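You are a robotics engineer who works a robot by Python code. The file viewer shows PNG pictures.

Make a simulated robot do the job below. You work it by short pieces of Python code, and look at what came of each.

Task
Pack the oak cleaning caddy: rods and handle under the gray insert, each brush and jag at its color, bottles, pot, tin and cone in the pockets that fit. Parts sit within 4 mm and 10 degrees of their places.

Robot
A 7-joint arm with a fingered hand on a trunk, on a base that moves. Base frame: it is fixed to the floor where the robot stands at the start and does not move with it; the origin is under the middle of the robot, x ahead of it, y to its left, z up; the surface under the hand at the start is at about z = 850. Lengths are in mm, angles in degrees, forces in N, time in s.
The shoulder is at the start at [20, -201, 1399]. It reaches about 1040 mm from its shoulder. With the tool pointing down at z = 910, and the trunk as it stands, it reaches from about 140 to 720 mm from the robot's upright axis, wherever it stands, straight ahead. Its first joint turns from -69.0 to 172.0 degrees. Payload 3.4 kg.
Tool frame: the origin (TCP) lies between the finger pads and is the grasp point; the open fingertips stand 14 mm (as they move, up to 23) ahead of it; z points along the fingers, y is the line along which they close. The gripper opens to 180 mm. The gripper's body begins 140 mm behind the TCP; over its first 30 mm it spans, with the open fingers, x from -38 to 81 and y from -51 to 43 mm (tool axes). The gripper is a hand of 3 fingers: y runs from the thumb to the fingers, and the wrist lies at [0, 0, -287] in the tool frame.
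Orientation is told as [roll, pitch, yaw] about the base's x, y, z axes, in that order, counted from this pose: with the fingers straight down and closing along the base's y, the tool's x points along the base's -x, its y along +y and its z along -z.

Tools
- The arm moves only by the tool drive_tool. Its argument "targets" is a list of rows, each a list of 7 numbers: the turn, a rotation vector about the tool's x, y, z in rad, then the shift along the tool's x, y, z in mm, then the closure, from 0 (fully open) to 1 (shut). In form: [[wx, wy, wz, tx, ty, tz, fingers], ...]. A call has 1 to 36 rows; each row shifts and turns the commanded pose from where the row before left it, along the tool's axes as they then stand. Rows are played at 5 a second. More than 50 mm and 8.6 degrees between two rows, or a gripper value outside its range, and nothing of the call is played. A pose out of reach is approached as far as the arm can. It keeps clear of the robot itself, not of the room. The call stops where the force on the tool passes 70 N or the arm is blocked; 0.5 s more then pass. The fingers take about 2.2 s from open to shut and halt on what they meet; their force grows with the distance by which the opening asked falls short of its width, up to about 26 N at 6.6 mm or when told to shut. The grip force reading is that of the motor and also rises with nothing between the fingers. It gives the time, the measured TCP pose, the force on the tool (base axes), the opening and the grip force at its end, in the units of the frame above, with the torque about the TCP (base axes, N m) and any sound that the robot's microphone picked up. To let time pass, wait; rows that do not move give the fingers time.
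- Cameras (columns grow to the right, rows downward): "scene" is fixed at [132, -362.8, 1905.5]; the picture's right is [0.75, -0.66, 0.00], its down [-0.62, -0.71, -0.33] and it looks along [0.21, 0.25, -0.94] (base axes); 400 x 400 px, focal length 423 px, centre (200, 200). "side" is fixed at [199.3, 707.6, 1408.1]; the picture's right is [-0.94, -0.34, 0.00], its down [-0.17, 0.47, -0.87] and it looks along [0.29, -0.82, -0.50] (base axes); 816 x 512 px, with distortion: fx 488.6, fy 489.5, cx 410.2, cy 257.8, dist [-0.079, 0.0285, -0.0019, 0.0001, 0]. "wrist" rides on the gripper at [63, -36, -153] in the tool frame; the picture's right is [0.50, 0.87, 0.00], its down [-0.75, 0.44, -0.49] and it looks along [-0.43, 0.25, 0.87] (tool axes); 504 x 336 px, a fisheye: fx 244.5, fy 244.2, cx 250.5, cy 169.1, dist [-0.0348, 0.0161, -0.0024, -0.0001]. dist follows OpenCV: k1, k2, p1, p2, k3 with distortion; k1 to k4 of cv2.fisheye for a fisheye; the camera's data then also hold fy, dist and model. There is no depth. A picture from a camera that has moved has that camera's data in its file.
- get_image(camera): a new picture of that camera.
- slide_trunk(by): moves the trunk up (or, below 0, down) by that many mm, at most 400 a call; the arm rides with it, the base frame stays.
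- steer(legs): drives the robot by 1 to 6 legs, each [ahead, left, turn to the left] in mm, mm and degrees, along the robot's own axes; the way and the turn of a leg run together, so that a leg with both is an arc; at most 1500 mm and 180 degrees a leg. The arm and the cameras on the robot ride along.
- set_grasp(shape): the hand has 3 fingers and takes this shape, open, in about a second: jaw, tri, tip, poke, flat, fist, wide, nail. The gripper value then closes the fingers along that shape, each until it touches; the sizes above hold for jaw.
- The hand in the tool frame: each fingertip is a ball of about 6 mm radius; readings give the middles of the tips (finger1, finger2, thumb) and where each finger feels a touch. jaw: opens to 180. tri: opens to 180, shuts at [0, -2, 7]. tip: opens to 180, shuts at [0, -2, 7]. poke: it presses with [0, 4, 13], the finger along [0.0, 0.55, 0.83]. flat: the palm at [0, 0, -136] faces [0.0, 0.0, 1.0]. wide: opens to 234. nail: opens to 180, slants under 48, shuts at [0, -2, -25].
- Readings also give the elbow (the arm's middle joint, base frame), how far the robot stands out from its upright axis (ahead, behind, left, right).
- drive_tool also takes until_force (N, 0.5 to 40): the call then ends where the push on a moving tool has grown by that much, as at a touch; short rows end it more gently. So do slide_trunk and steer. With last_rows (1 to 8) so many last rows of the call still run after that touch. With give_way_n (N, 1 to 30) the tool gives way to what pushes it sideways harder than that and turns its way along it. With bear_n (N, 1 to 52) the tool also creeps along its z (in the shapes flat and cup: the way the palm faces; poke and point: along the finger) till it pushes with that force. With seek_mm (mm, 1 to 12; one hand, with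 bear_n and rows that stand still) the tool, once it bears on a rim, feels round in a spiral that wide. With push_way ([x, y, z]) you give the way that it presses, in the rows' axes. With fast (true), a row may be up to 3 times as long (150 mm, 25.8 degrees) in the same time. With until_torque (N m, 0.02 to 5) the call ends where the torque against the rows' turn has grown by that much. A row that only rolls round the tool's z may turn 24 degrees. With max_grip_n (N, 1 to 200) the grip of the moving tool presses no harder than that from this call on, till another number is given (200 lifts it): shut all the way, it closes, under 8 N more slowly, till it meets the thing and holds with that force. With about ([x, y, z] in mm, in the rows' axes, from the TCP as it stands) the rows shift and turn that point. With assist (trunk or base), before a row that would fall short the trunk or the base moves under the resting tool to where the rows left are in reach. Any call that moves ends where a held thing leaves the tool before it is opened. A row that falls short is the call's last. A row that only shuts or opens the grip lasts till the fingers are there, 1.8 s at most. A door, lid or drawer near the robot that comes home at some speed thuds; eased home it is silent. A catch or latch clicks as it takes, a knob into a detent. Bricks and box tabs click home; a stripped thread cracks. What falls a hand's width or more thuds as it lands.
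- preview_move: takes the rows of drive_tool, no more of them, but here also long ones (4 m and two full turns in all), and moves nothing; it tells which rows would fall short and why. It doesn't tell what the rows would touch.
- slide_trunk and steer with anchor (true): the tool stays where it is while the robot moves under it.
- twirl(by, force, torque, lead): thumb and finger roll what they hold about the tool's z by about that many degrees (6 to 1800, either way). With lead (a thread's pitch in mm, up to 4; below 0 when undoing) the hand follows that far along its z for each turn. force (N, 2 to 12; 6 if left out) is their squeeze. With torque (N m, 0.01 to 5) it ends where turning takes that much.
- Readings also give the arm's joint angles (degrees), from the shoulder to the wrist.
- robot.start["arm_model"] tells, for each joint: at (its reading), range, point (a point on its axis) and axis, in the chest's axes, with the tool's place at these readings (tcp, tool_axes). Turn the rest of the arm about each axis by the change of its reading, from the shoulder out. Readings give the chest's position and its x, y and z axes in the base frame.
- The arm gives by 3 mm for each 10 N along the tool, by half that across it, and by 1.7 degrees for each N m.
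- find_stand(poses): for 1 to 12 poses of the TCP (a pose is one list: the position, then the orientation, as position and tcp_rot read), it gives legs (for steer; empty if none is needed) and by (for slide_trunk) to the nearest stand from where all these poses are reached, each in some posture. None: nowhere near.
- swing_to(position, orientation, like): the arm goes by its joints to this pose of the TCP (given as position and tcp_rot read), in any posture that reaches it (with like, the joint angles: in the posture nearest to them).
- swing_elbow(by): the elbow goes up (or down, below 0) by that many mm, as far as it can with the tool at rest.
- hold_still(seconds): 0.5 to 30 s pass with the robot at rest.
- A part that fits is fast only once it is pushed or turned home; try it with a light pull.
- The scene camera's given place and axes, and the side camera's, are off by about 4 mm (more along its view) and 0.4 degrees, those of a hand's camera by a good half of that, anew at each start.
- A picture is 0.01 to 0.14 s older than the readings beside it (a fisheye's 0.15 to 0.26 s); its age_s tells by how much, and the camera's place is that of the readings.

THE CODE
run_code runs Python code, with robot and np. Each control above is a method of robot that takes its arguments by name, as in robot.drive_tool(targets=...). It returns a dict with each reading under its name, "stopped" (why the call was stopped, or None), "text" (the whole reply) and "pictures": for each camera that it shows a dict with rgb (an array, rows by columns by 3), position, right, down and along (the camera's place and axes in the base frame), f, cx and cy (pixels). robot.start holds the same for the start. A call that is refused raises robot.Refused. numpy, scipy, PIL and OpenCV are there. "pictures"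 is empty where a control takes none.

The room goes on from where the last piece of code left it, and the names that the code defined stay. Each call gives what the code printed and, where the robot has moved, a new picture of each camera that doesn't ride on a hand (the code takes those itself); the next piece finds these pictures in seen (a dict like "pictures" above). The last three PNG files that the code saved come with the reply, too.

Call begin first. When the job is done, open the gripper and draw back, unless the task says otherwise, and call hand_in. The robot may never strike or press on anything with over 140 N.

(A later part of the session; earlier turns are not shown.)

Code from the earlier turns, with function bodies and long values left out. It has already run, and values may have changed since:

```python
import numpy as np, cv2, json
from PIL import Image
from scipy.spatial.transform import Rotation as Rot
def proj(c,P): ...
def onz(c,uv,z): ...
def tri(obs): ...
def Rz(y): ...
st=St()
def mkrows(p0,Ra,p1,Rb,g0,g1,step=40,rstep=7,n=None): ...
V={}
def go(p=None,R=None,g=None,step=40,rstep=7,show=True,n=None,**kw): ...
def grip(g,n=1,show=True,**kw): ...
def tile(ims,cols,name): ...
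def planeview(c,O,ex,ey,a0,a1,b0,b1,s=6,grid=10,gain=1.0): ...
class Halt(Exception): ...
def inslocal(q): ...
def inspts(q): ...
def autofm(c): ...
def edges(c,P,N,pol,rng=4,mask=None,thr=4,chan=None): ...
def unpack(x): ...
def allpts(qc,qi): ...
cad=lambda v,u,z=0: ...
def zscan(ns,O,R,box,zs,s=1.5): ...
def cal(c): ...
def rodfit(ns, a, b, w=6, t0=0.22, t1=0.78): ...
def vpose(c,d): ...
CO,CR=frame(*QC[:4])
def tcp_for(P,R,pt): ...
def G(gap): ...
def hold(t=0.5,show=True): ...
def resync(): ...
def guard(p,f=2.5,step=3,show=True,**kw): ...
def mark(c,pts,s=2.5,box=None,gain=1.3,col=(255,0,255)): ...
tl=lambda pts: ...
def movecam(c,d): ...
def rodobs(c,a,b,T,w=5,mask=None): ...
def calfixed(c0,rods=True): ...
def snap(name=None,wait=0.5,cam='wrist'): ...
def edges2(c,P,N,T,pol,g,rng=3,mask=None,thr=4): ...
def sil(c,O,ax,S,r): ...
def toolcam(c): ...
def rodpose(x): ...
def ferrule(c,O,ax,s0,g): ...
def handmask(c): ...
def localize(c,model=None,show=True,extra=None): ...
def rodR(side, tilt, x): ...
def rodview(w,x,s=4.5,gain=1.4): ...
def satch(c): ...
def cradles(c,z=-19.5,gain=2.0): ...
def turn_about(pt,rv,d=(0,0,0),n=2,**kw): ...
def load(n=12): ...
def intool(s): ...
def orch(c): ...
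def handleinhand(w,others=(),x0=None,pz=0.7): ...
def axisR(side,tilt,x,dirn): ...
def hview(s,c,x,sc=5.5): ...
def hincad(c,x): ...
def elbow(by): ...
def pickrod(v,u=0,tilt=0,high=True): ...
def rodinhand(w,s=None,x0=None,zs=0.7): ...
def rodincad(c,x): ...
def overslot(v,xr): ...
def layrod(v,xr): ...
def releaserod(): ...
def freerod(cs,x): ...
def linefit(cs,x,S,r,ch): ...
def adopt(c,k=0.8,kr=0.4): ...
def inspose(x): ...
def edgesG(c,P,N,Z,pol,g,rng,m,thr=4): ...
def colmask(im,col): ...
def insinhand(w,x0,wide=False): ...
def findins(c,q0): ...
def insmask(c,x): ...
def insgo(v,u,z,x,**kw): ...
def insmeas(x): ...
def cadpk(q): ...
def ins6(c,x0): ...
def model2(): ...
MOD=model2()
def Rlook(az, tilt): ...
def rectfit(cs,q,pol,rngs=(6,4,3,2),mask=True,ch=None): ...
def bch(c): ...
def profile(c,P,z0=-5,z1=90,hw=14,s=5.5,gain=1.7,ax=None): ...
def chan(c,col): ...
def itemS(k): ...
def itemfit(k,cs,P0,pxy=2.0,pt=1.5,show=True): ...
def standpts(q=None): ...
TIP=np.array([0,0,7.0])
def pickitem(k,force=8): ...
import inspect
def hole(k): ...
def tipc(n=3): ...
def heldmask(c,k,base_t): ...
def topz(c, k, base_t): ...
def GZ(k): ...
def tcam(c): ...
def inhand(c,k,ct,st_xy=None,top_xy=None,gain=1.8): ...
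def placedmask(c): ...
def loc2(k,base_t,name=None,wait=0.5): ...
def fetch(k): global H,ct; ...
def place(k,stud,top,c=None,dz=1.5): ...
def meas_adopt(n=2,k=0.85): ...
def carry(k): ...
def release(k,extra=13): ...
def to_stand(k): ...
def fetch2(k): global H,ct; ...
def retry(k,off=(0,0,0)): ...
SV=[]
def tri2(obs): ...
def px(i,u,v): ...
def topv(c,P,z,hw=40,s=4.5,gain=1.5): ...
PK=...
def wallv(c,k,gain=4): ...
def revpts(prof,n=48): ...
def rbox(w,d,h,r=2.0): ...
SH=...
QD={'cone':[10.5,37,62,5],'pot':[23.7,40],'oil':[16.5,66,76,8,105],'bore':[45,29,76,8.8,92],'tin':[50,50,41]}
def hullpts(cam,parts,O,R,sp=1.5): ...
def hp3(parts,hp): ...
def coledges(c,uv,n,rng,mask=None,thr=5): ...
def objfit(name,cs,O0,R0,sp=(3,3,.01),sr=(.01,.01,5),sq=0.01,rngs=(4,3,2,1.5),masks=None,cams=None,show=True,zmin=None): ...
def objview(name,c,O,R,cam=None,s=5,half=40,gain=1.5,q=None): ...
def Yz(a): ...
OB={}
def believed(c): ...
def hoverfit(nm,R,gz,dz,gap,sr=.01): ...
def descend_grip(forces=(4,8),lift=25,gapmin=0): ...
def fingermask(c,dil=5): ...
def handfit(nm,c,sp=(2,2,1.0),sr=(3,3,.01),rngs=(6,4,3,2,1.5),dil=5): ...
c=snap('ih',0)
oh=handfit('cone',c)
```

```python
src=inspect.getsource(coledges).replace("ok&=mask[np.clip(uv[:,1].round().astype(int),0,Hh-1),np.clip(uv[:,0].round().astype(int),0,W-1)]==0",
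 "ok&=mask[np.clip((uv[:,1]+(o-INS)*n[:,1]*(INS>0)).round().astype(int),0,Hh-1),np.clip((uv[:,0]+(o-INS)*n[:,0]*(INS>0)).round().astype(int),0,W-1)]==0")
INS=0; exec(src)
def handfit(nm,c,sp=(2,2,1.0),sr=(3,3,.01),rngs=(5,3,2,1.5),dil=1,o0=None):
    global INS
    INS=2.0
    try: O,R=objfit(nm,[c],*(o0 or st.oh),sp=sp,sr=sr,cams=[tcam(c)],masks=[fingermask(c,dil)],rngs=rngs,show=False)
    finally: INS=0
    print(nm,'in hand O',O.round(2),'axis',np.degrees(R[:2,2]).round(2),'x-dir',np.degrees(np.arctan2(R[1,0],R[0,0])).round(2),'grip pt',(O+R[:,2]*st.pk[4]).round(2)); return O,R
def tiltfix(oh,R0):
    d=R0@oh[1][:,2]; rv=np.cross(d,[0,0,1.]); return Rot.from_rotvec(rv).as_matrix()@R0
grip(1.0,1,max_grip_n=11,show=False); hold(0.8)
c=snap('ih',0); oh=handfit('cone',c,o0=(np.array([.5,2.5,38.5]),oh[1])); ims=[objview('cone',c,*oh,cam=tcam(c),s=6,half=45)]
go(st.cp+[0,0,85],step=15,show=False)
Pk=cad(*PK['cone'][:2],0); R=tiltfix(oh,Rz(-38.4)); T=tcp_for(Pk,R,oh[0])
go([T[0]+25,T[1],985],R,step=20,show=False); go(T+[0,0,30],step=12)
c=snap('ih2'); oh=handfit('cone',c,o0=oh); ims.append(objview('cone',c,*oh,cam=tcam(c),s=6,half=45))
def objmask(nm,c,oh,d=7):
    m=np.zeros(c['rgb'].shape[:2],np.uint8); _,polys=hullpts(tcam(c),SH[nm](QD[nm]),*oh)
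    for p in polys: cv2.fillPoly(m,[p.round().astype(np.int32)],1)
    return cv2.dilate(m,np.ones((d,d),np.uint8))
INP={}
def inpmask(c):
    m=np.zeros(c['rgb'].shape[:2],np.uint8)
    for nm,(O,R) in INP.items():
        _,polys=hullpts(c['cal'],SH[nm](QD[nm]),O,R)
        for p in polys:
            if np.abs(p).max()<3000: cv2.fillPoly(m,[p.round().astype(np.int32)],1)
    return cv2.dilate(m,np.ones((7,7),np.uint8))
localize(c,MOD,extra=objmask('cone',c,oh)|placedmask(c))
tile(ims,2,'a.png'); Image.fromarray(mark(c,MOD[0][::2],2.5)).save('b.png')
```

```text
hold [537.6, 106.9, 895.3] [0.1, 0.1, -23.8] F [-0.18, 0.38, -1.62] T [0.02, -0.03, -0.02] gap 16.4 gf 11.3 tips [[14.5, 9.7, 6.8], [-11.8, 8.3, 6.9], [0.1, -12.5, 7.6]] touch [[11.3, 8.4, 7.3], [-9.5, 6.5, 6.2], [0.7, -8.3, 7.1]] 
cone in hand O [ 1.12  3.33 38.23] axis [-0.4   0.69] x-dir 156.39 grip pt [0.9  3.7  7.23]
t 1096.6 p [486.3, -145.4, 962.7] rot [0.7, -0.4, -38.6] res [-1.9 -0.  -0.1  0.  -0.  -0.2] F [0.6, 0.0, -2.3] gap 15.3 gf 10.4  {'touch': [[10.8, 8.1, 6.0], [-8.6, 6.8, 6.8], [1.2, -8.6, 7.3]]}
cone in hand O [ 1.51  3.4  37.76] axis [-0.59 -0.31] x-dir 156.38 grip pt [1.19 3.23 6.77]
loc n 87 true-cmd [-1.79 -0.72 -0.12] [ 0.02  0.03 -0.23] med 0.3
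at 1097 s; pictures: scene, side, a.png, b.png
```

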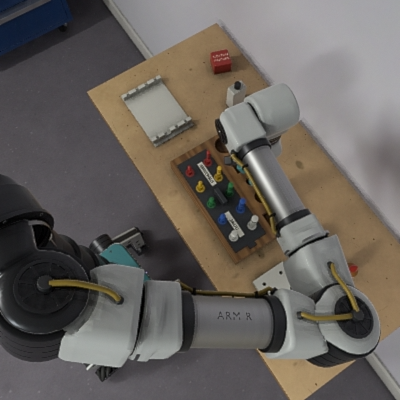

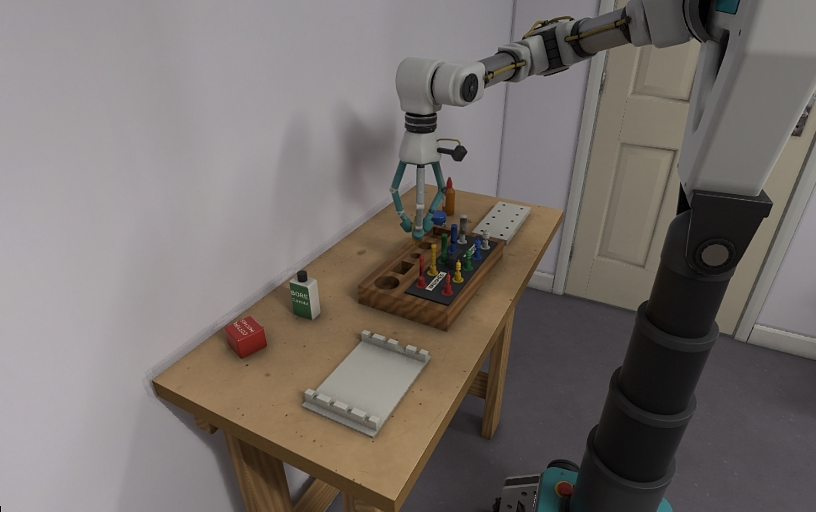

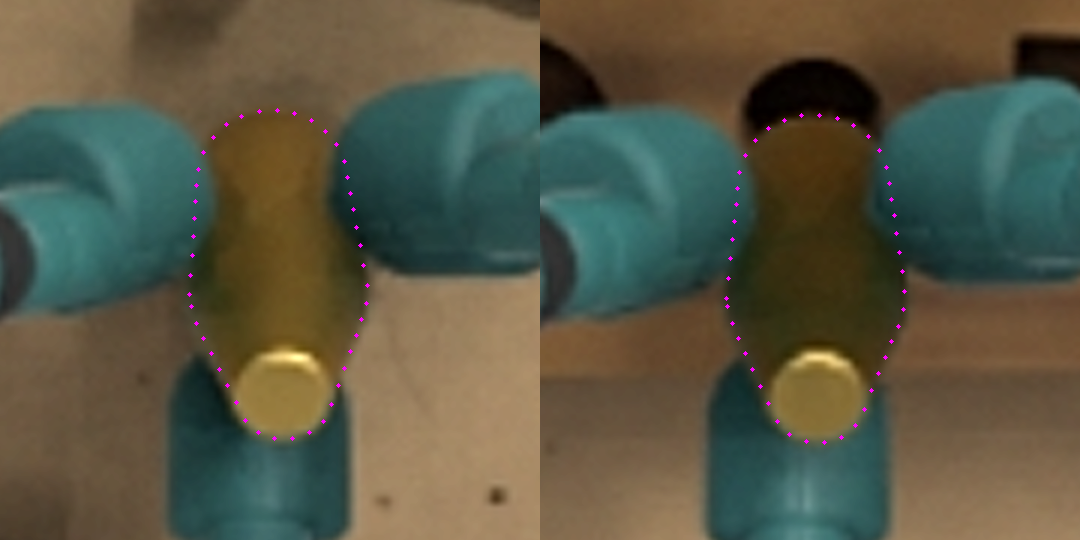

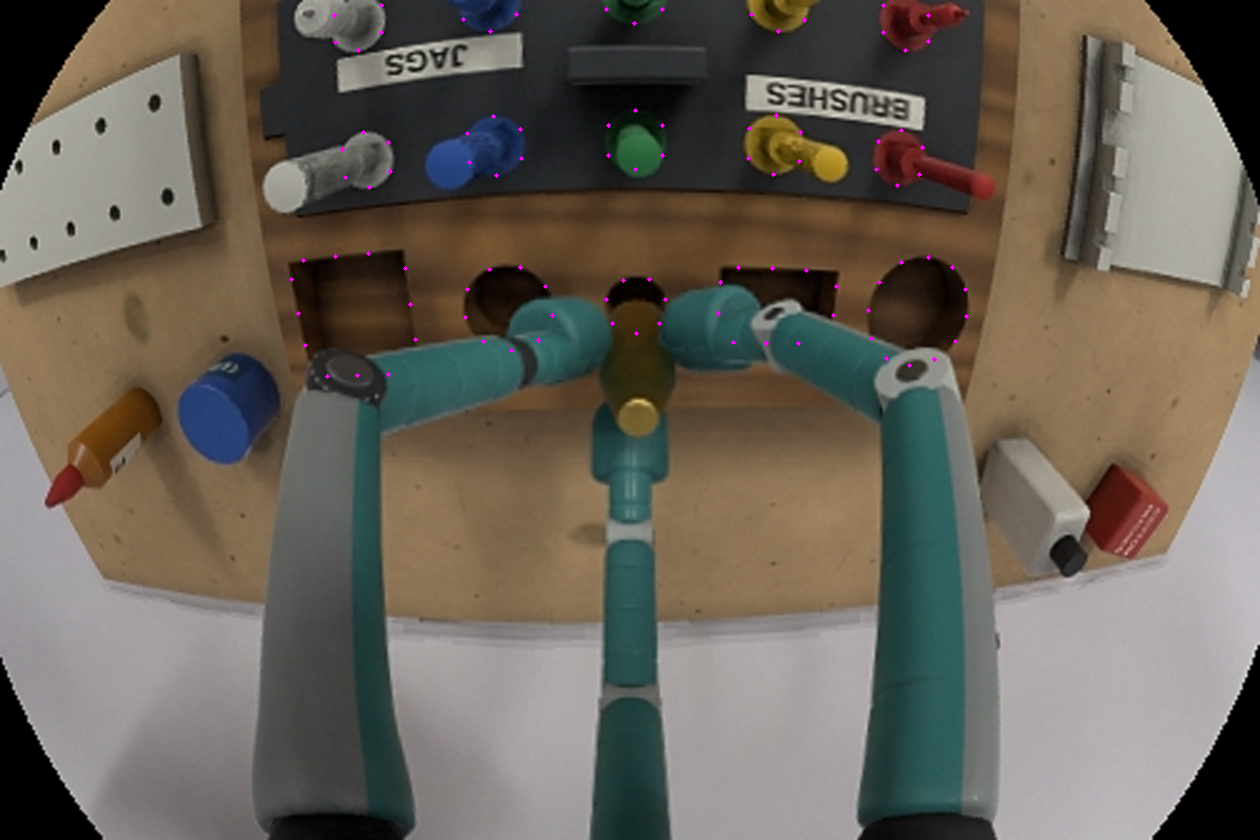

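```python
def loc3(nm,oh,name=None,wait=0.5):
    c=snap(name,wait); localize(c,MOD,extra=objmask(nm,c,oh)|placedmask(c)|inpmask(c)); return c
def pose_in_caddy(nm,c,oh):
    O=c['lp']+c['lR']@oh[0]; Rr=CR.T@c['lR']@oh[1]; e=CR.T@(O-cad(*PK[nm][:2],0))
    print('  base in pocket',e.round(2),'tilt',np.degrees(Rr[:2,2]).round(2),'yaw',np.degrees(np.arctan2(Rr[1,0],Rr[0,0])).round(2)); return e
def align(nm,c,R0,hs=(10,3.5),sr=(3,3,.01),refit=True):
    global oh
    Pk=cad(*PK[nm][:2],0); adopt(c,1.0,0.7)
    for h in hs:
        R=tiltfix(oh,R0) if not callable(R0) else R0(oh); T=tcp_for(Pk,R,oh[0])
        go(T+[0,0,h],R,step=6,rstep=2,show=False); c=loc3(nm,oh,'al')
        if refit: oh=handfit(nm,c,sp=(.7,.7,.5),sr=tuple(min(a,1.2) for a in sr),rngs=(2,1.5),o0=oh)
        e=pose_in_caddy(nm,c,oh); adopt(c,0.8)
    R=tiltfix(oh,R0) if not callable(R0) else R0(oh); T=tcp_for(Pk,R,oh[0]); st.al=(nm,T,R)
    return objview(nm,c,*oh,cam=tcam(c),s=6,half=50)
def lower(depth=20,f=2.0):
    nm,T,R=st.al; F0=hold(0.8,False)['mean force'][2]
    go(np.r_[T[:2],st.cp[2]],R,show=False)
    s=guard(T+[0,0,-depth+1.5],f,2.0)
    if not s:
        for i in range(8):
            r=hold(0.5,False); print('  ',st.cp[2].round(1),r['mean force'])
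            if r['mean force'][2]-F0>-F0+0.8: break
            go(st.cp+[0,0,-0.7],show=False)
    hold(); c=loc3(nm,oh,'lo',0); e=pose_in_caddy(nm,c,oh)
    sd=snap(None,0,'side'); Pk=cad(*PK[nm][:2],0); u,v=proj(sd['cal'],Pk+[0,0,25]).astype(int)
    return [objview(nm,c,*oh,cam=tcam(c),s=6,half=50),mark(sd,[Pk],6,(u-50,v-50,u+50,v+50),1.6)]
im=align('cone',V['ih2'],Rz(-38.4)); tile([im]+lower(),3,'a.png')
```

```text
loc n 88 true-cmd [ 0.44 -0.02  0.45] [ 0.   -0.02 -0.25] med 0.25
cone in hand O [ 1.81  3.46 37.73] axis [-0.88  0.09] x-dir 156.38 grip pt [1.34 3.51 6.74]
  base in pocket [ 0.23  0.26 10.48] tilt [0.44 0.2 ] yaw -6.63
loc n 76 true-cmd [ 0.55 -0.65 -0.56] [-0.07 -0.14  0.21] med 0.25
cone in hand O [ 1.81  3.54 37.73] axis [-0.98 -0.08] x-dir 156.38 grip pt [1.28 3.5  6.74]
  base in pocket [ 0.76 -0.52  2.94] tilt [-0.15 -0.15] yaw -6.16
 guard free cp [ 488.6 -145.3  913.9] left 0.0 F [-0.1, -0.1, -1.5] touch [[10.7, 8.2, 7.0], [-9.9, 7.2, 6.8], [1.3, -7.7, 7.0]]
   913.9 [0.06, 0.19, -1.3]
   913.2 [-0.18, -0.05, -1.26]
   912.5 [0.03, 0.13, -1.45]
   911.8 [0.23, -0.34, 0.26]
   911.1 [0.72, -0.23, 2.57]
 hold [488.7, -144.6, 911.6] [0.4, -1.1, -38.1] F [0.18, -0.04, 3.28] T [0.0, 0.01, -0.03] gap 16.5 gf 10.7 tips [[14.1, 9.5, 6.4], [-11.8, 8.3, 6.9], [0.1, -12.5, 7.6]] touch [[10.8, 8.2, 6.5], [-8.6, 6.7, 7.0], [1.0, -8.1, 7.1]] 
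loc n 73 true-cmd [0.16 0.45 0.33] [ 0.19 -0.14  0.22] med 0.26
  base in pocket [  0.15   0.6  -20.96] tilt [-0.11 -0.21] yaw -6.16
at 1109 s; pictures: scene, side, a.png
```

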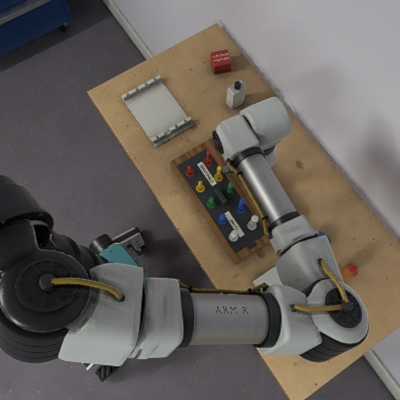

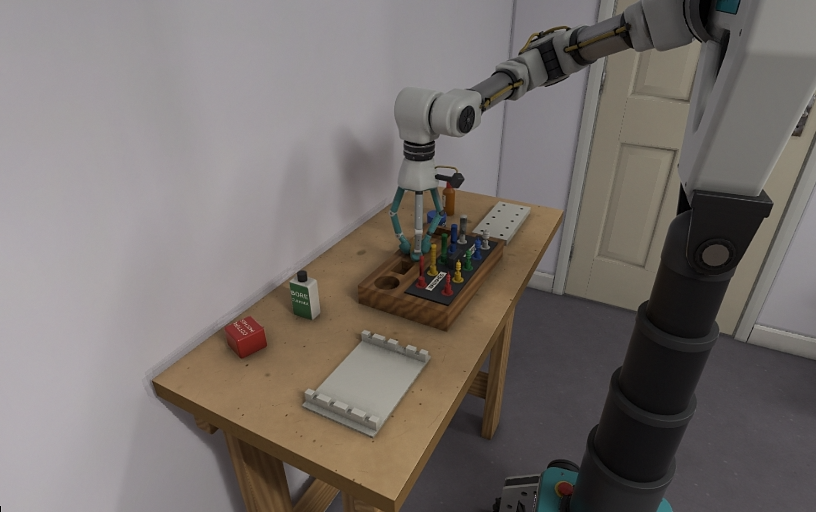

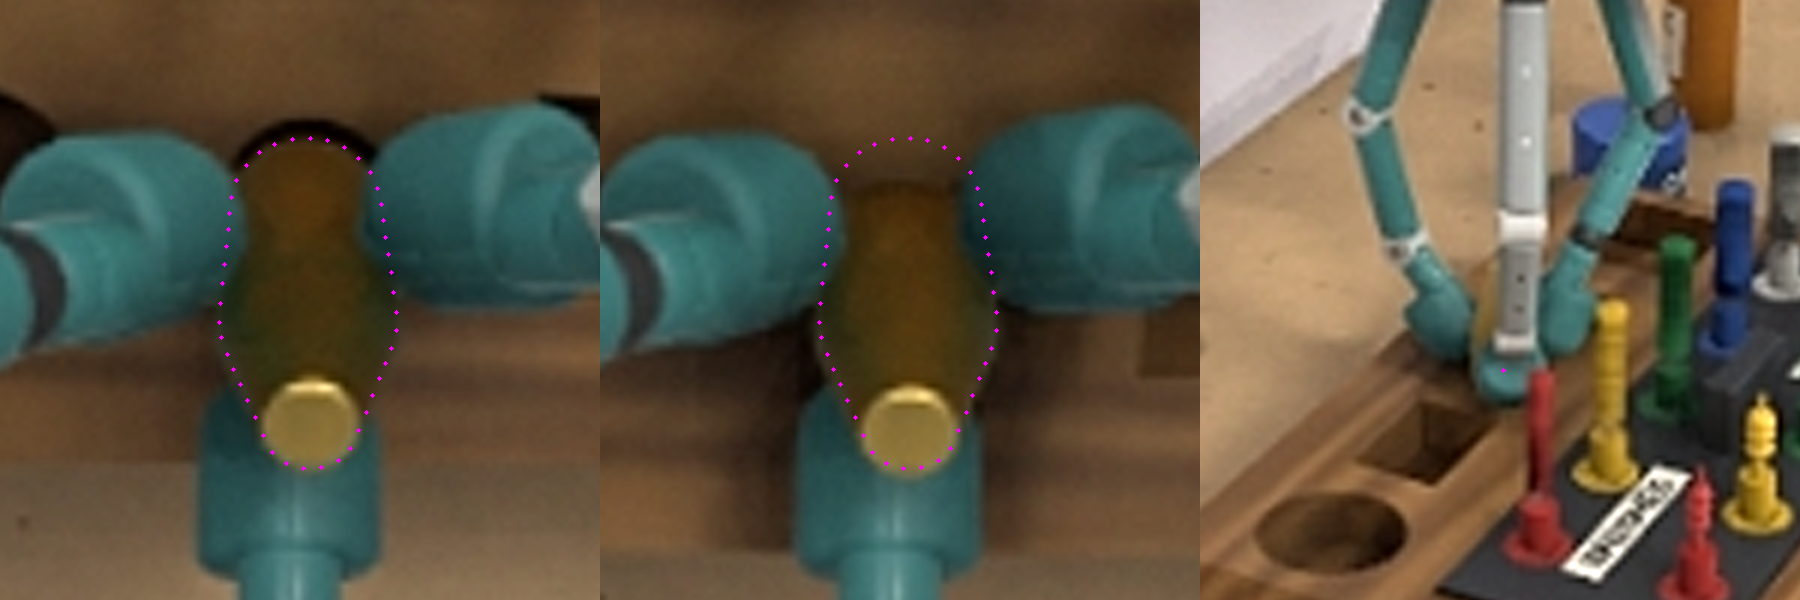

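```python
def letgo(nm,gap,up=50,Ro=None):
    grip(G(gap),2,show=False); r=hold()
    if r.get('touch'): raise Halt('still touching')
    if guard(st.cp+[0,0,up],2.0,5): raise Halt('stop')
    INP[nm]=(cad(*PK[nm][:2],-20.2),np.eye(3) if Ro is None else Ro)
def checkobj(nm,cs):
    O,R=objfit(nm,cs,*INP[nm],sp=(2,2,3),sr=(3,3,3 if nm in('tin','bore') else .01),zmin=21,show=False,rngs=(3,2,1.5))
    e=CR.T@(O-cad(*PK[nm][:2],0)); Rr=CR.T@R
    print(nm,'base',e.round(2),'tilt',np.degrees(Rr[:2,2]).round(2),'yaw',np.degrees(np.arctan2(Rr[1,0],Rr[0,0])).round(2))
    return [objview(nm,c,O,R,s=4,half=50) for c in cs]
def look(p,R=None,g=None):
    go(p,R,g=g,show=False); c=snap(); localize(c,MOD,extra=placedmask(c)|inpmask(c)); return c
go(st.cp+[0,0,1.3],show=False)
letgo('cone',39,55)
go(st.cp+[0,0,30],show=False)
ca=look([500,-60,1010],Rz(-90),G(110)); cb=look([540,-180,1010]); adopt(cb,0.9,0.6)
ims=checkobj('cone',[ca,cb])
go([512,-340,1010],g=G(66),show=False)
ims+=hoverfit('pot',Rz(-90),31,45,66)
tile(ims,2,'a.png')
```

```text
hold [488.7, -144.7, 912.3] [0.1, -1.0, -38.2] F [-0.59, 0.14, -0.31] T [-0.01, 0.0, 0.01] gap 38.9 gf 0.0 tips [[21.8, 13.7, 7.6], [-22.2, 13.0, 7.3], [-0.6, -25.5, 6.7]] touch None 
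 guard free cp [ 488.6 -145.3  967.4] left 0.0 F [0.5, 0.8, 0.2] touch None
loc n 87 true-cmd [-0.89 -0.57 -0.96] [-0.06  0.13  0.  ] med 0.22
loc n 46 true-cmd [-0.76 -0.68 -0.65] [-0.08  0.06  0.1 ] med 0.15
cone base [ -0.17   0.89 -19.56] tilt [-0.13 -0.26] yaw 8.41
pot O [ 512.01 -367.21  850.  ] dR [ 0. -0. -0.] yaw -0.0 q [23.88 39.69] [118] med 0.31
shift [0.31 0.73 0.  ]
at 1125 s; pictures: scene, side, a.png
```

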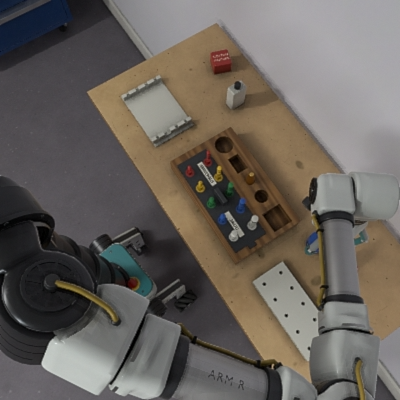

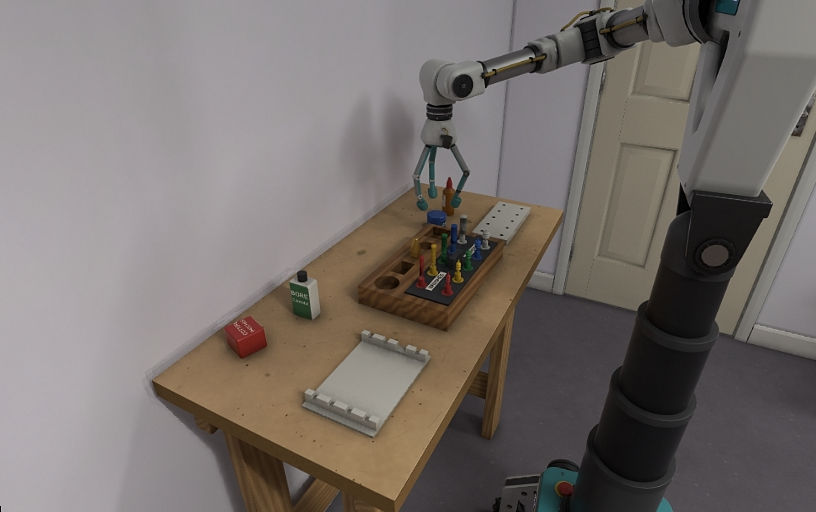

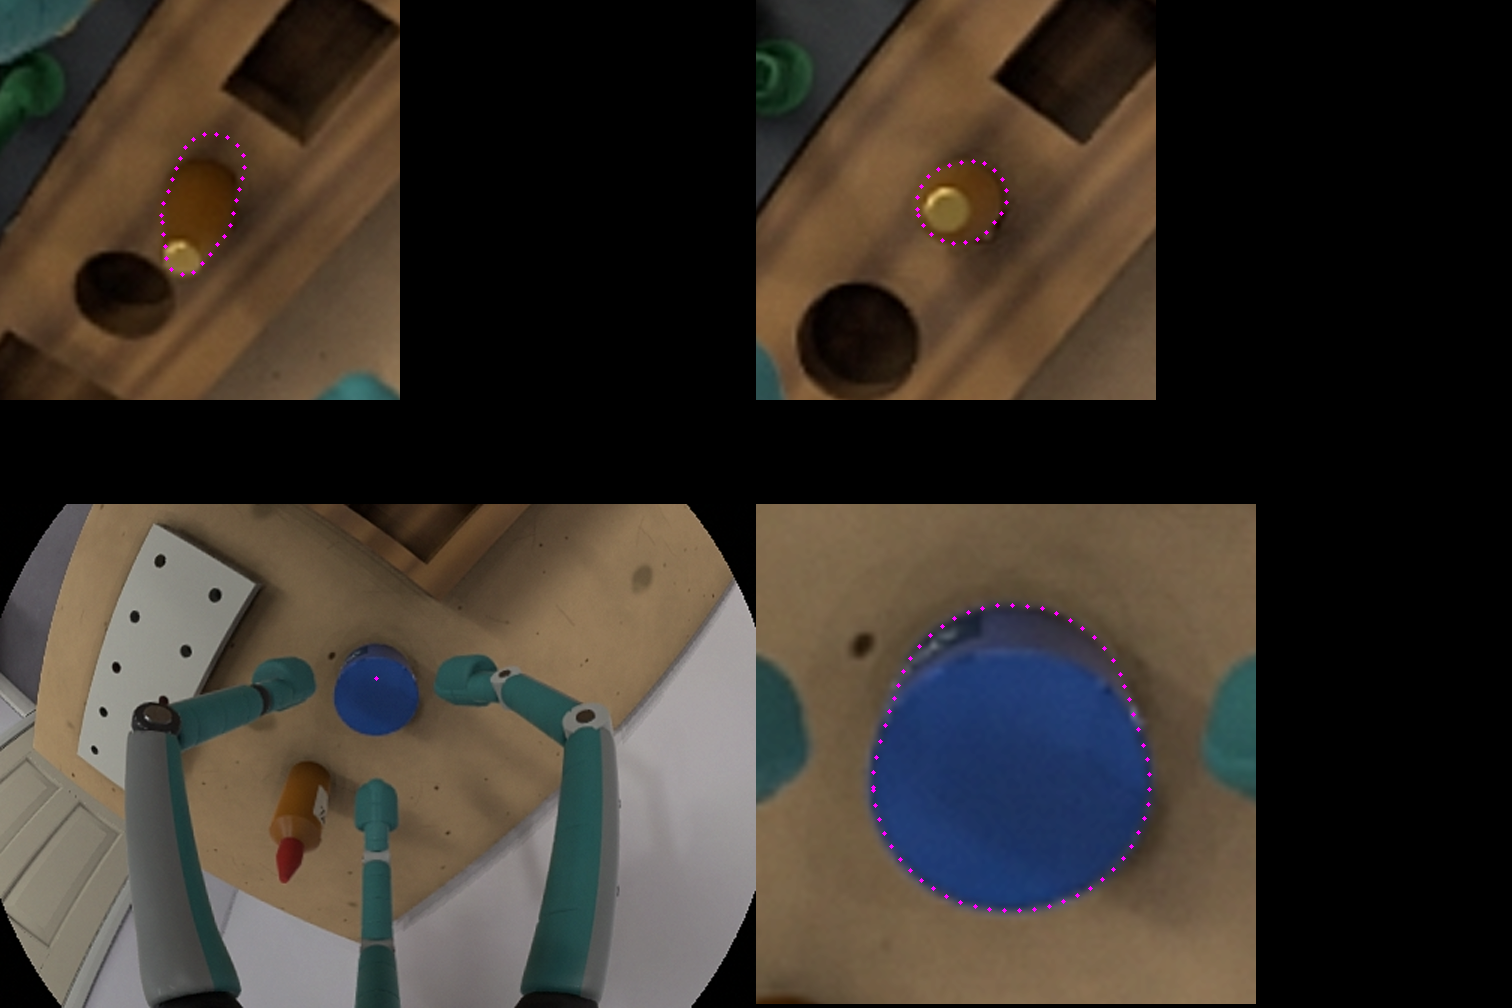

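```python
ims=descend_grip((4,9))
guard(st.cp+[0,0,8],5,2); load(4); hold()
c=snap('ih',0); ct=tipc(2); oh=handfit('pot',c)
tile(ims+[objview('pot',c,*oh,cam=tcam(c),s=5,half=55)],3,'a.png')
```

```text
guard free cp [ 512.  -367.2  894. ] left 0.0 F [0.7, -0.3, 0.0] touch None
meas-cmd [ 0.9 -1.  -0.2]
 guard free cp [ 512.  -367.2  888. ] left 0.0 F [-0.1, -0.7, 0.4] touch None
 hold [512.1, -366.0, 887.7] [-0.1, -0.1, -90.0] F [-0.07, 0.08, 0.26] T [0.01, 0.01, 0.0] gap 45.0 gf 4.0 tips [[25.4, 14.7, 6.6], [-24.8, 14.8, 6.6], [-0.8, -27.9, 7.0]] touch [[21.4, 11.9, 6.2], [-20.8, 12.8, 7.6], [-1.4, -23.8, 7.0]] 
 hold [512.1, -366.0, 887.7] [-0.1, -0.1, -90.0] F [0.25, -0.01, 0.02] T [0.0, 0.02, -0.01] gap 43.9 gf 9.0 tips [[23.9, 14.6, 6.7], [-24.9, 14.3, 6.4], [-0.5, -27.0, 7.3]] touch [[19.9, 13.1, 7.7], [-21.2, 12.2, 5.9], [-0.9, -24.1, 5.3]] 
 guard free cp [ 512.  -367.2  896. ] left 0.0 F [-1.0, -0.8, -1.4] touch [[20.0, 12.9, 7.3], [-21.1, 12.6, 6.1], [-0.9, -24.1, 5.8]]
 load F [-0.1   0.13 -0.82] T [ 0.005 -0.003  0.008] +- [0.008 0.011 0.005]
 hold [510.0, -367.4, 894.4] [-0.1, -0.1, -90.0] F [-0.1, -0.3, -0.63] T [-0.02, -0.03, -0.04] gap 44.1 gf 8.8 tips [[24.8, 14.5, 7.2], [-24.0, 14.7, 7.0], [-0.5, -27.0, 7.3]] touch [[20.8, 11.7, 6.4], [-20.7, 12.1, 6.5], [-0.5, -24.5, 6.1]] 
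 tips [[23.5, 15.0, 7.0], [-25.4, 13.8, 6.8], [-0.5, -27.0, 7.3]] centre [-0.63  0.92] r 27.92
pot in hand O [-0.58  1.08 36.07] axis [ 0.6 -0.3] x-dir 90.0 grip pt [-0.26  0.92  5.07]
at 1138 s; pictures: scene, side, a.png
```

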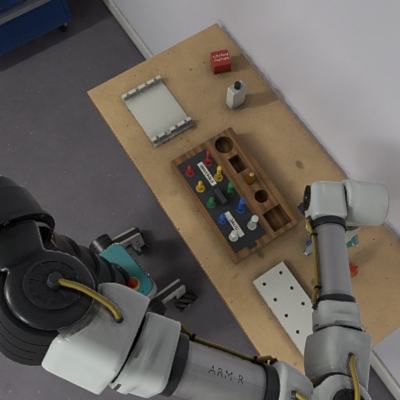

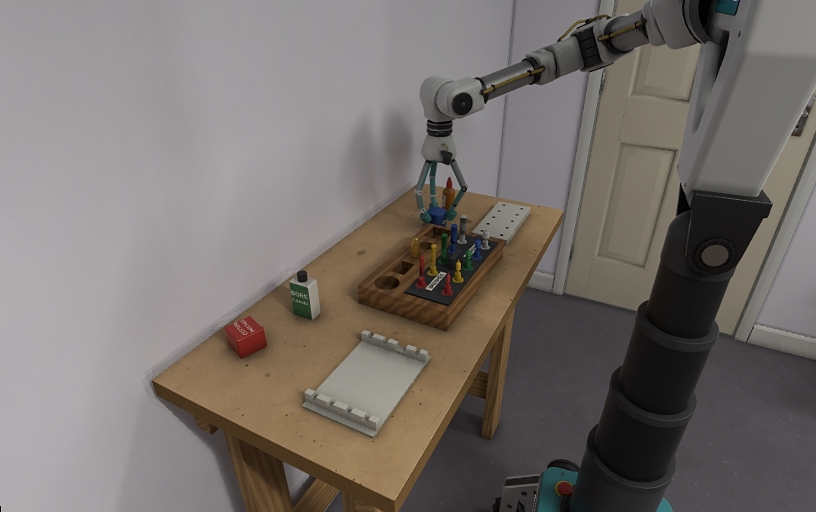

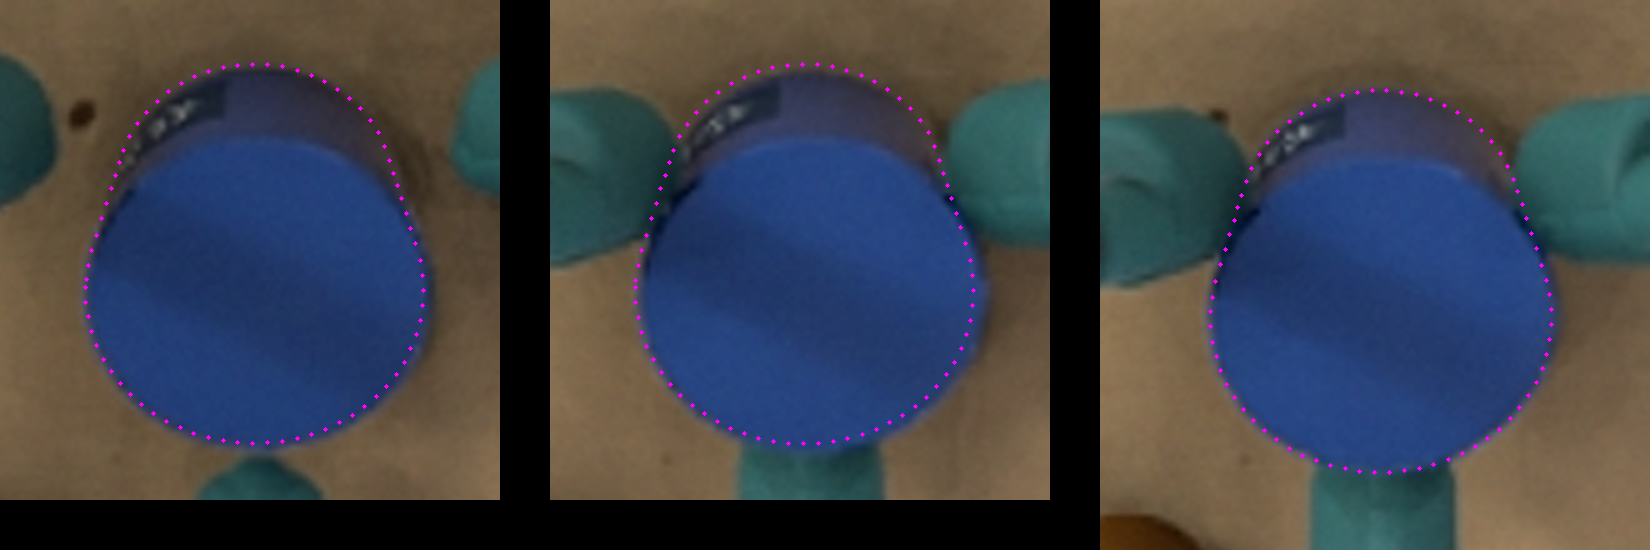

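```python
SH['pot']=lambda q:[revpts([(0,q[2]),(q[1]-9,q[0]),(q[1],q[0])])]
QD['pot']=[24.0,39.7,23.3]
objfit('pot',[SV[4],SV[5],SV[6],SV[7],SV[8],V['pk'],V['pg0']],*OB['pot'],sq=1.0,sr=(.01,.01,.01)); QD['pot']=list(st.fit[2])
oh=handfit('pot',V['ih'])
go(st.cp+[0,0,40],step=12,show=False); go([515,-350,1010],step=20,show=False)
Pk=cad(*PK['pot'][:2],0); R=tiltfix(oh,Rz(-110)); T=tcp_for(Pk,R,oh[0])
go([T[0]+15,T[1],1010],R,step=25,show=False); go([T[0],T[1],990],step=12,show=False); go(T+[0,0,28],step=12)
c=loc3('pot',oh,'ih2'); oh=handfit('pot',c,o0=oh,sp=(1,1,.7),sr=(2,2,.01))
im=align('pot',c,Rz(-110))
tile([im,mark(V['al'],MOD[0][::2],2)],2,'a.png')
```

```text
pot O [ 511.61 -366.92  850.  ] dR [ 0. -0. -0.] yaw -0.0 q [24.23 40.31 22.88] [56, 74, 82, 83, 80, 119, 110] med 0.29
pot in hand O [ 0.33  1.31 37.36] axis [-1.21 -0.39] x-dir 90.0 grip pt [-0.32  1.1   6.37]
t 1147.2 p [506.9, -22.1, 957.4] rot [-0.4, -0.9, -110.0] res [ 0.3  0.1 -2.6  0.3 -0.1 -0. ] F [-0.4, -0.3, -0.5] gap 44.8 gf 8.6  {'touch': [[21.1, 11.7, 5.4], [-21.4, 12.7, 6.6], [0.5, -24.1, 7.0]]}
loc n 53 true-cmd [ 0.55  0.23 -1.42] [ 0.27 -0.1   0.03] med 0.16
pot in hand O [ 0.35 -0.11 36.87] axis [-1.61  2.2 ] x-dir 90.0 grip pt [-0.53  1.09  5.9 ]
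loc n 56 true-cmd [-1.19 -0.17  0.16] [-0.16 -0.    0.01] med 0.25
pot in hand O [ 0.48 -0.25 36.53] axis [-1.66  2.34] x-dir 90.0 grip pt [-0.42  1.02  5.57]
  base in pocket [-1.26 -0.27 10.49] tilt [0.1  0.08] yaw -11.61
loc n 51 true-cmd [-0.63  0.59  0.16] [-0.13  0.04 -0.02] med 0.2
pot in hand O [ 0.51 -0.33 36.26] axis [-1.42  2.26] x-dir 90.01 grip pt [-0.26  0.89  5.3 ]
  base in pocket [-0.8   0.47  3.93] tilt [-0.01  0.39] yaw -11.65
at 1151 s; pictures: scene, side
```

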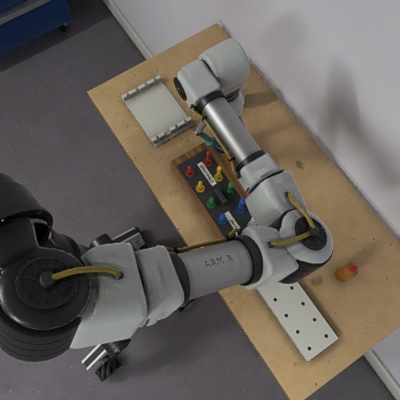

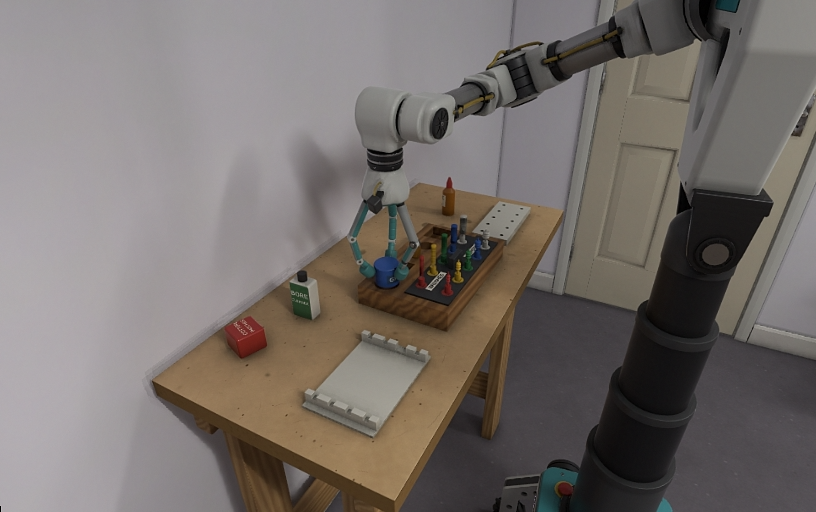

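```python
c=V['al']; sd=snap(None,0,'side')
O=c['lp']+c['lR']@oh[0]; Rr=c['lR']@oh[1]
o_old=handfit('pot',V['ih'])
tile([objview('pot',V['ih'],*o_old,cam=tcam(c),s=6,half=50),objview('pot',c,*oh,cam=tcam(c),s=6,half=50,gain=2.2),objview('pot',sd,O,Rr,s=12,half=25)],3,'a.png')
```

```text
pot in hand O [ 0.33  1.31 37.36] axis [-1.21 -0.39] x-dir 90.0 grip pt [-0.32  1.1   6.37]
at 1151 s; pictures: a.png
```

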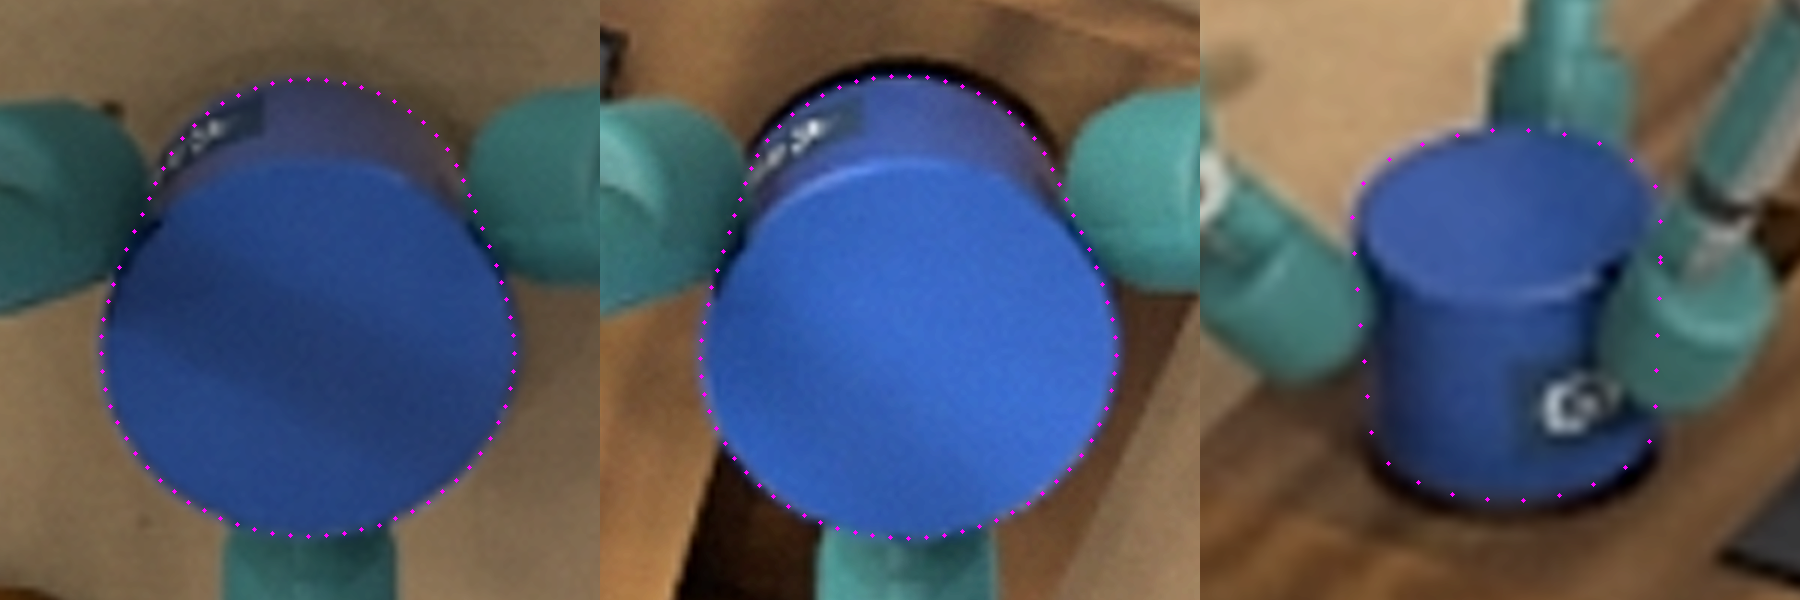

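```python
tile(lower(19.5),2,'a.png')
```

```text
guard free cp [506.6 -22.2 912.9] left 0.0 F [-0.4, 0.7, -0.5] touch [[20.8, 11.8, 5.4], [-20.6, 12.7, 6.7], [-0.2, -23.6, 5.7]]
   912.9 [-0.11, 0.66, -0.5]
   912.2 [0.15, 0.54, -0.73]
   911.5 [-0.06, 0.14, -1.09]
   910.8 [-0.16, 0.95, -0.37]
   910.1 [-0.18, -0.58, 1.29]
 hold [505.7, -22.9, 910.7] [2.4, -1.3, -110.2] F [0.07, -0.48, 1.35] T [0.04, 0.01, 0.0] gap 44.2 gf 9.2 tips [[24.0, 14.1, 6.1], [-24.2, 14.9, 6.6], [0.0, -27.8, 6.2]] touch [[20.8, 12.1, 6.0], [-21.1, 11.9, 6.6], [-0.3, -23.7, 5.8]] 
loc n 49 true-cmd [-0.63  0.06  0.5 ] [ 0.1  -0.06 -0.01] med 0.18
  base in pocket [ -0.6    0.03 -20.3 ] tilt [-0.05 -0.11] yaw -11.63
at 1159 s; pictures: scene, side, a.png
```

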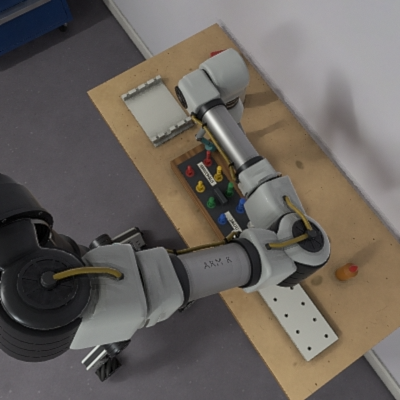

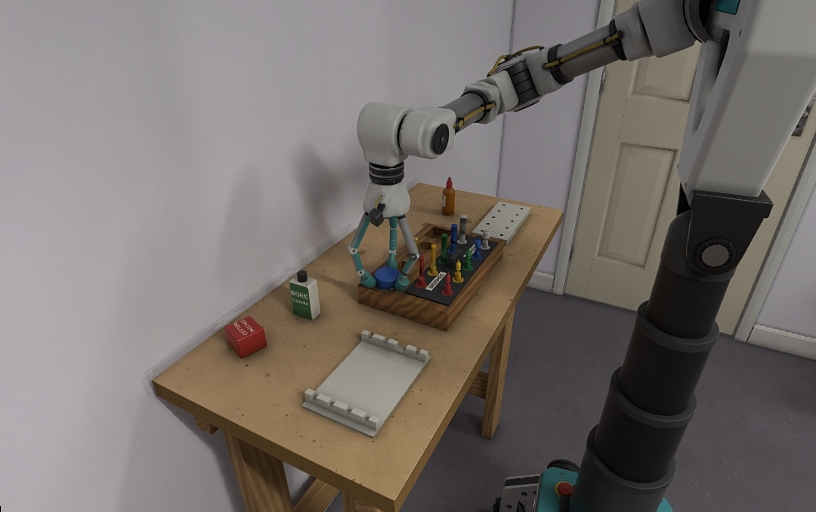

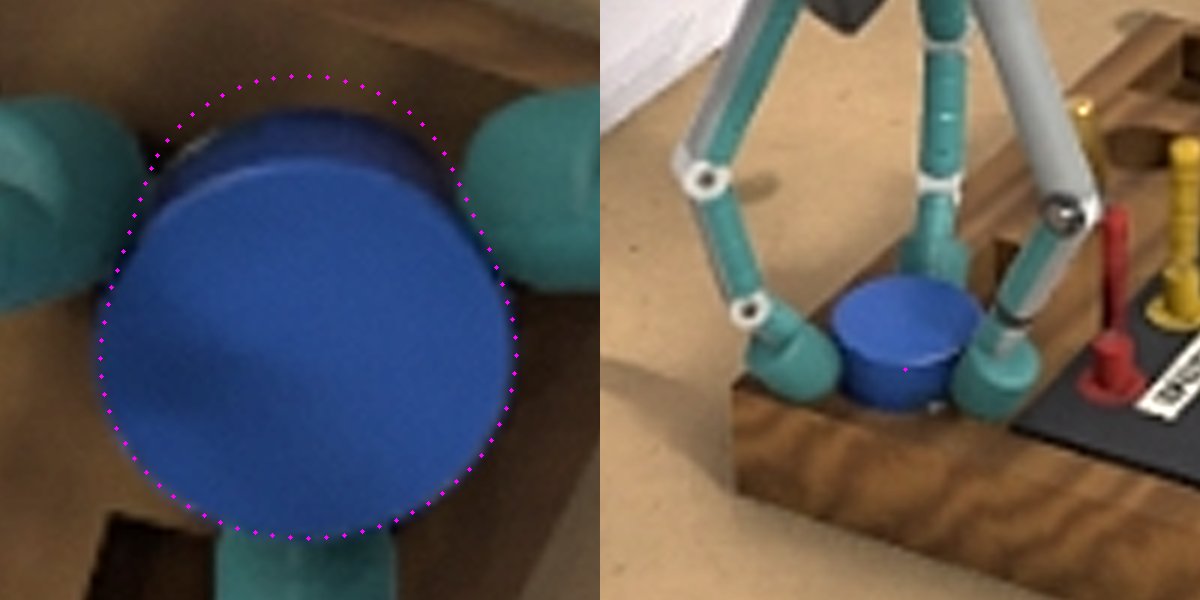

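```python
go(st.cp+[0,0,0.8],show=False)
grip(G(48),1,show=False); hold()
go(st.cp+[0,0,3.0],g=G(52),n=2,show=False); hold()
letgo('pot',62,50)
go(st.cp+[0,0,40],show=False)
ca=look([520,70,1010],Rz(-110),G(100)); cb=look([560,-10,1010]); adopt(cb,0.9,0.6)
ims=checkobj('pot',[ca,cb]); tile(ims,2,'a.png')
O,Ro=OB['tin']
for z in(1000,940,890):
    print(z,robot.preview_move(targets=mkrows(st.cp,st.cR,np.r_[O[:2],z],Rz(-117),st.g,st.g))['text'])
print(robot.start['arm_model'])
```

```text
hold [507.2, -21.8, 909.4] [2.4, -1.3, -110.2] F [-0.25, 0.41, -0.27] T [0.01, -0.01, 0.01] gap 47.9 gf 0.1 tips [[26.6, 14.9, 6.4], [-25.8, 14.9, 7.7], [-0.5, -29.5, 6.6]] touch [None, [-23.1, 11.9, 6.1], None] 
 hold [507.2, -23.3, 914.5] [2.4, -1.3, -110.1] F [-0.23, 0.09, -0.01] T [0.01, -0.01, 0.01] gap 51.0 gf 0.1 tips [[28.0, 15.7, 7.8], [-27.7, 16.1, 7.7], [-0.6, -31.7, 6.8]] touch None 
 hold [507.1, -23.2, 914.4] [2.4, -1.3, -110.1] F [0.05, -0.07, -0.06] T [0.01, -0.04, -0.02] gap 61.3 gf 0.1 tips [[31.9, 18.9, 6.8], [-32.9, 17.5, 6.8], [0.7, -37.4, 7.2]] touch None 
 guard free cp [506.6 -22.2 963.9] left 0.0 F [-0.1, 0.3, 0.1] touch None
loc n 42 true-cmd [ 0.1  -0.49  0.45] [-0.18 -0.16 -0.04] med 0.34
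loc n 55 true-cmd [-0.62  0.25 -0.48] [-0.07 -0.12 -0.02] med 0.18
pot base [ -0.2    0.72 -21.43] tilt [-0.85  0.93] yaw 8.41
1000 would fall short: row 6 (row 6: joint 2 at its end (1 is at the shoulder); short by 25.0 mm and 1.0 degrees; the last pose is in reach with the trunk moved by -250.0 mm; with assist the robot looks for a place from which the rows are in reach)
fingertips at the last pose, as now bent (base frame): [[735.0, 218.0, 993.0], [690.0, 132.0, 993.0], [638.0, 214.0, 993.0]]
940 would fall short: row 7 (row 7: joint 2 at its end (1 is at the shoulder); short by 38.0 mm and 1.0 degrees; the last pose is in reach with the trunk moved by -200.0 mm; with assist the robot looks for a place from which the rows are in reach)
fingertips at the last pose, as now bent (base frame): [[735.0, 218.0, 934.0], [690.0, 132.0, 934.0], [638.0, 214.0, 934.0]]
890 would fall short: row 6, 7 (row 6: joint 2 at its end (1 is at the shoulder); short by 14.0 mm and 0.0 degrees; the last pose is in reach with the trunk moved by -200.0 mm; with assist the robot looks for a place from which the rows are in reach)
fingertips at the last pose, as now bent (base frame): [[735.0, 218.0, 883.0], [690.0, 132.0, 883.0], [638.0, 214.0, 883.0]]
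{'at': [74.98, 99.94, -64.93, 118.25, 96.77, -97.86, -70.74], 'range': [[-66.0, 170.0], [-23.0, 147.0], [-147.0, 147.0], [2.0, 144.0], [-164.0, 164.0], [-115.0, 115.0], [-172.0, 172.0]], 'point': [[18.5, -117.0, 1.4], [18.5, -192.0, 1.8], [-0.7, -305.6, 7.7], [-14.5, -575.8, 27.2], [101.8, -568.6, 46.7], [349.5, -551.7, 80.0], [349.6, -552.4, 25.0]], 'axis': [[0.0, -1.0, 0.0064], [-0.2582, -0.0062, -0.9661], [-0.1668, -0.9847, 0.0509], [-0.1693, 0.0795, 0.9824], [0.9346, 0.3293, 0.1344], [0.3306, -0.9437, 0.0133], [0.0022, -0.0134, -0.9999]], 'slides': [False, False, False, False, False, False, False], 'tcp': [350.1, -555.5, -207.2], 'tool_axes': [[-1.0, -0.0008, -0.0022], [-0.0007, 0.9999, -0.0134], [0.0022, -0.0134, -0.9999]]}
at 1171 s; pictures: scene, side, a.png
```

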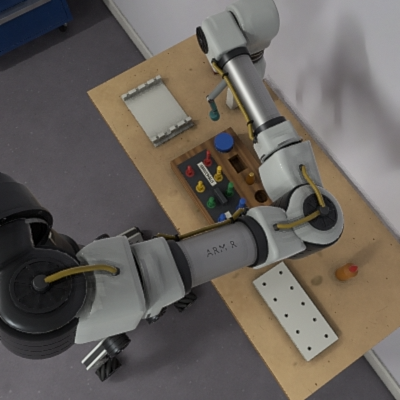

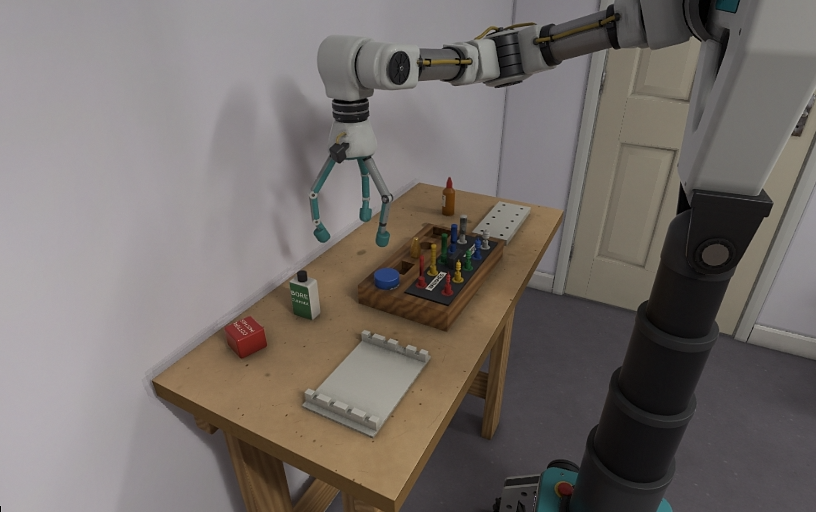

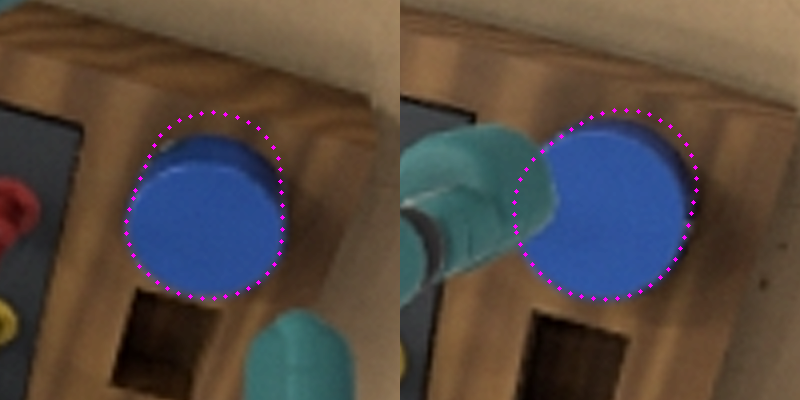

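```python
Pk=cad(*PK['tin'][:2],0)
print(robot.find_stand(poses=[[686.5,189,890,0,0,-117],[686.5,189,1000,0,0,-117],[float(Pk[0]),float(Pk[1]),912,0,0,171.6],[float(Pk[0]),float(Pk[1]),1000,0,0,171.6]])['text'])
print(st.r['stands out'],st.r['robot x, y, heading'])
sd=snap(None,0,'side'); sc=snap(None,0,'scene')
for nm,uv in[('near-left corner',(397,500)),('far-left',(152,381)),('near-right',(566,208))]: print(nm,onz(sd['cal'],np.array(uv,float),850).round())
tile([planeview(c['cal'],np.array([0,0,z]),[0,-1,0],[-1,0,0],-700,700,-700,300,0.6,100,1.8) for c,z in((sc,60),(sd,0),(SV[3],60),(SV[0],60))],2,'a.png')
```

```text
legs: [[150.0, 150.0, 0.0]]
by: 0.0
[629.0, 256.0, 237.0, 395.0] [-1.9, 2.0, -0.1]
near-left corner [334. 374. 850.]
far-left [780. 319. 850.]
near-right [ 203. -616.  850.]
at 1171 s; pictures: scene, side, a.png
```

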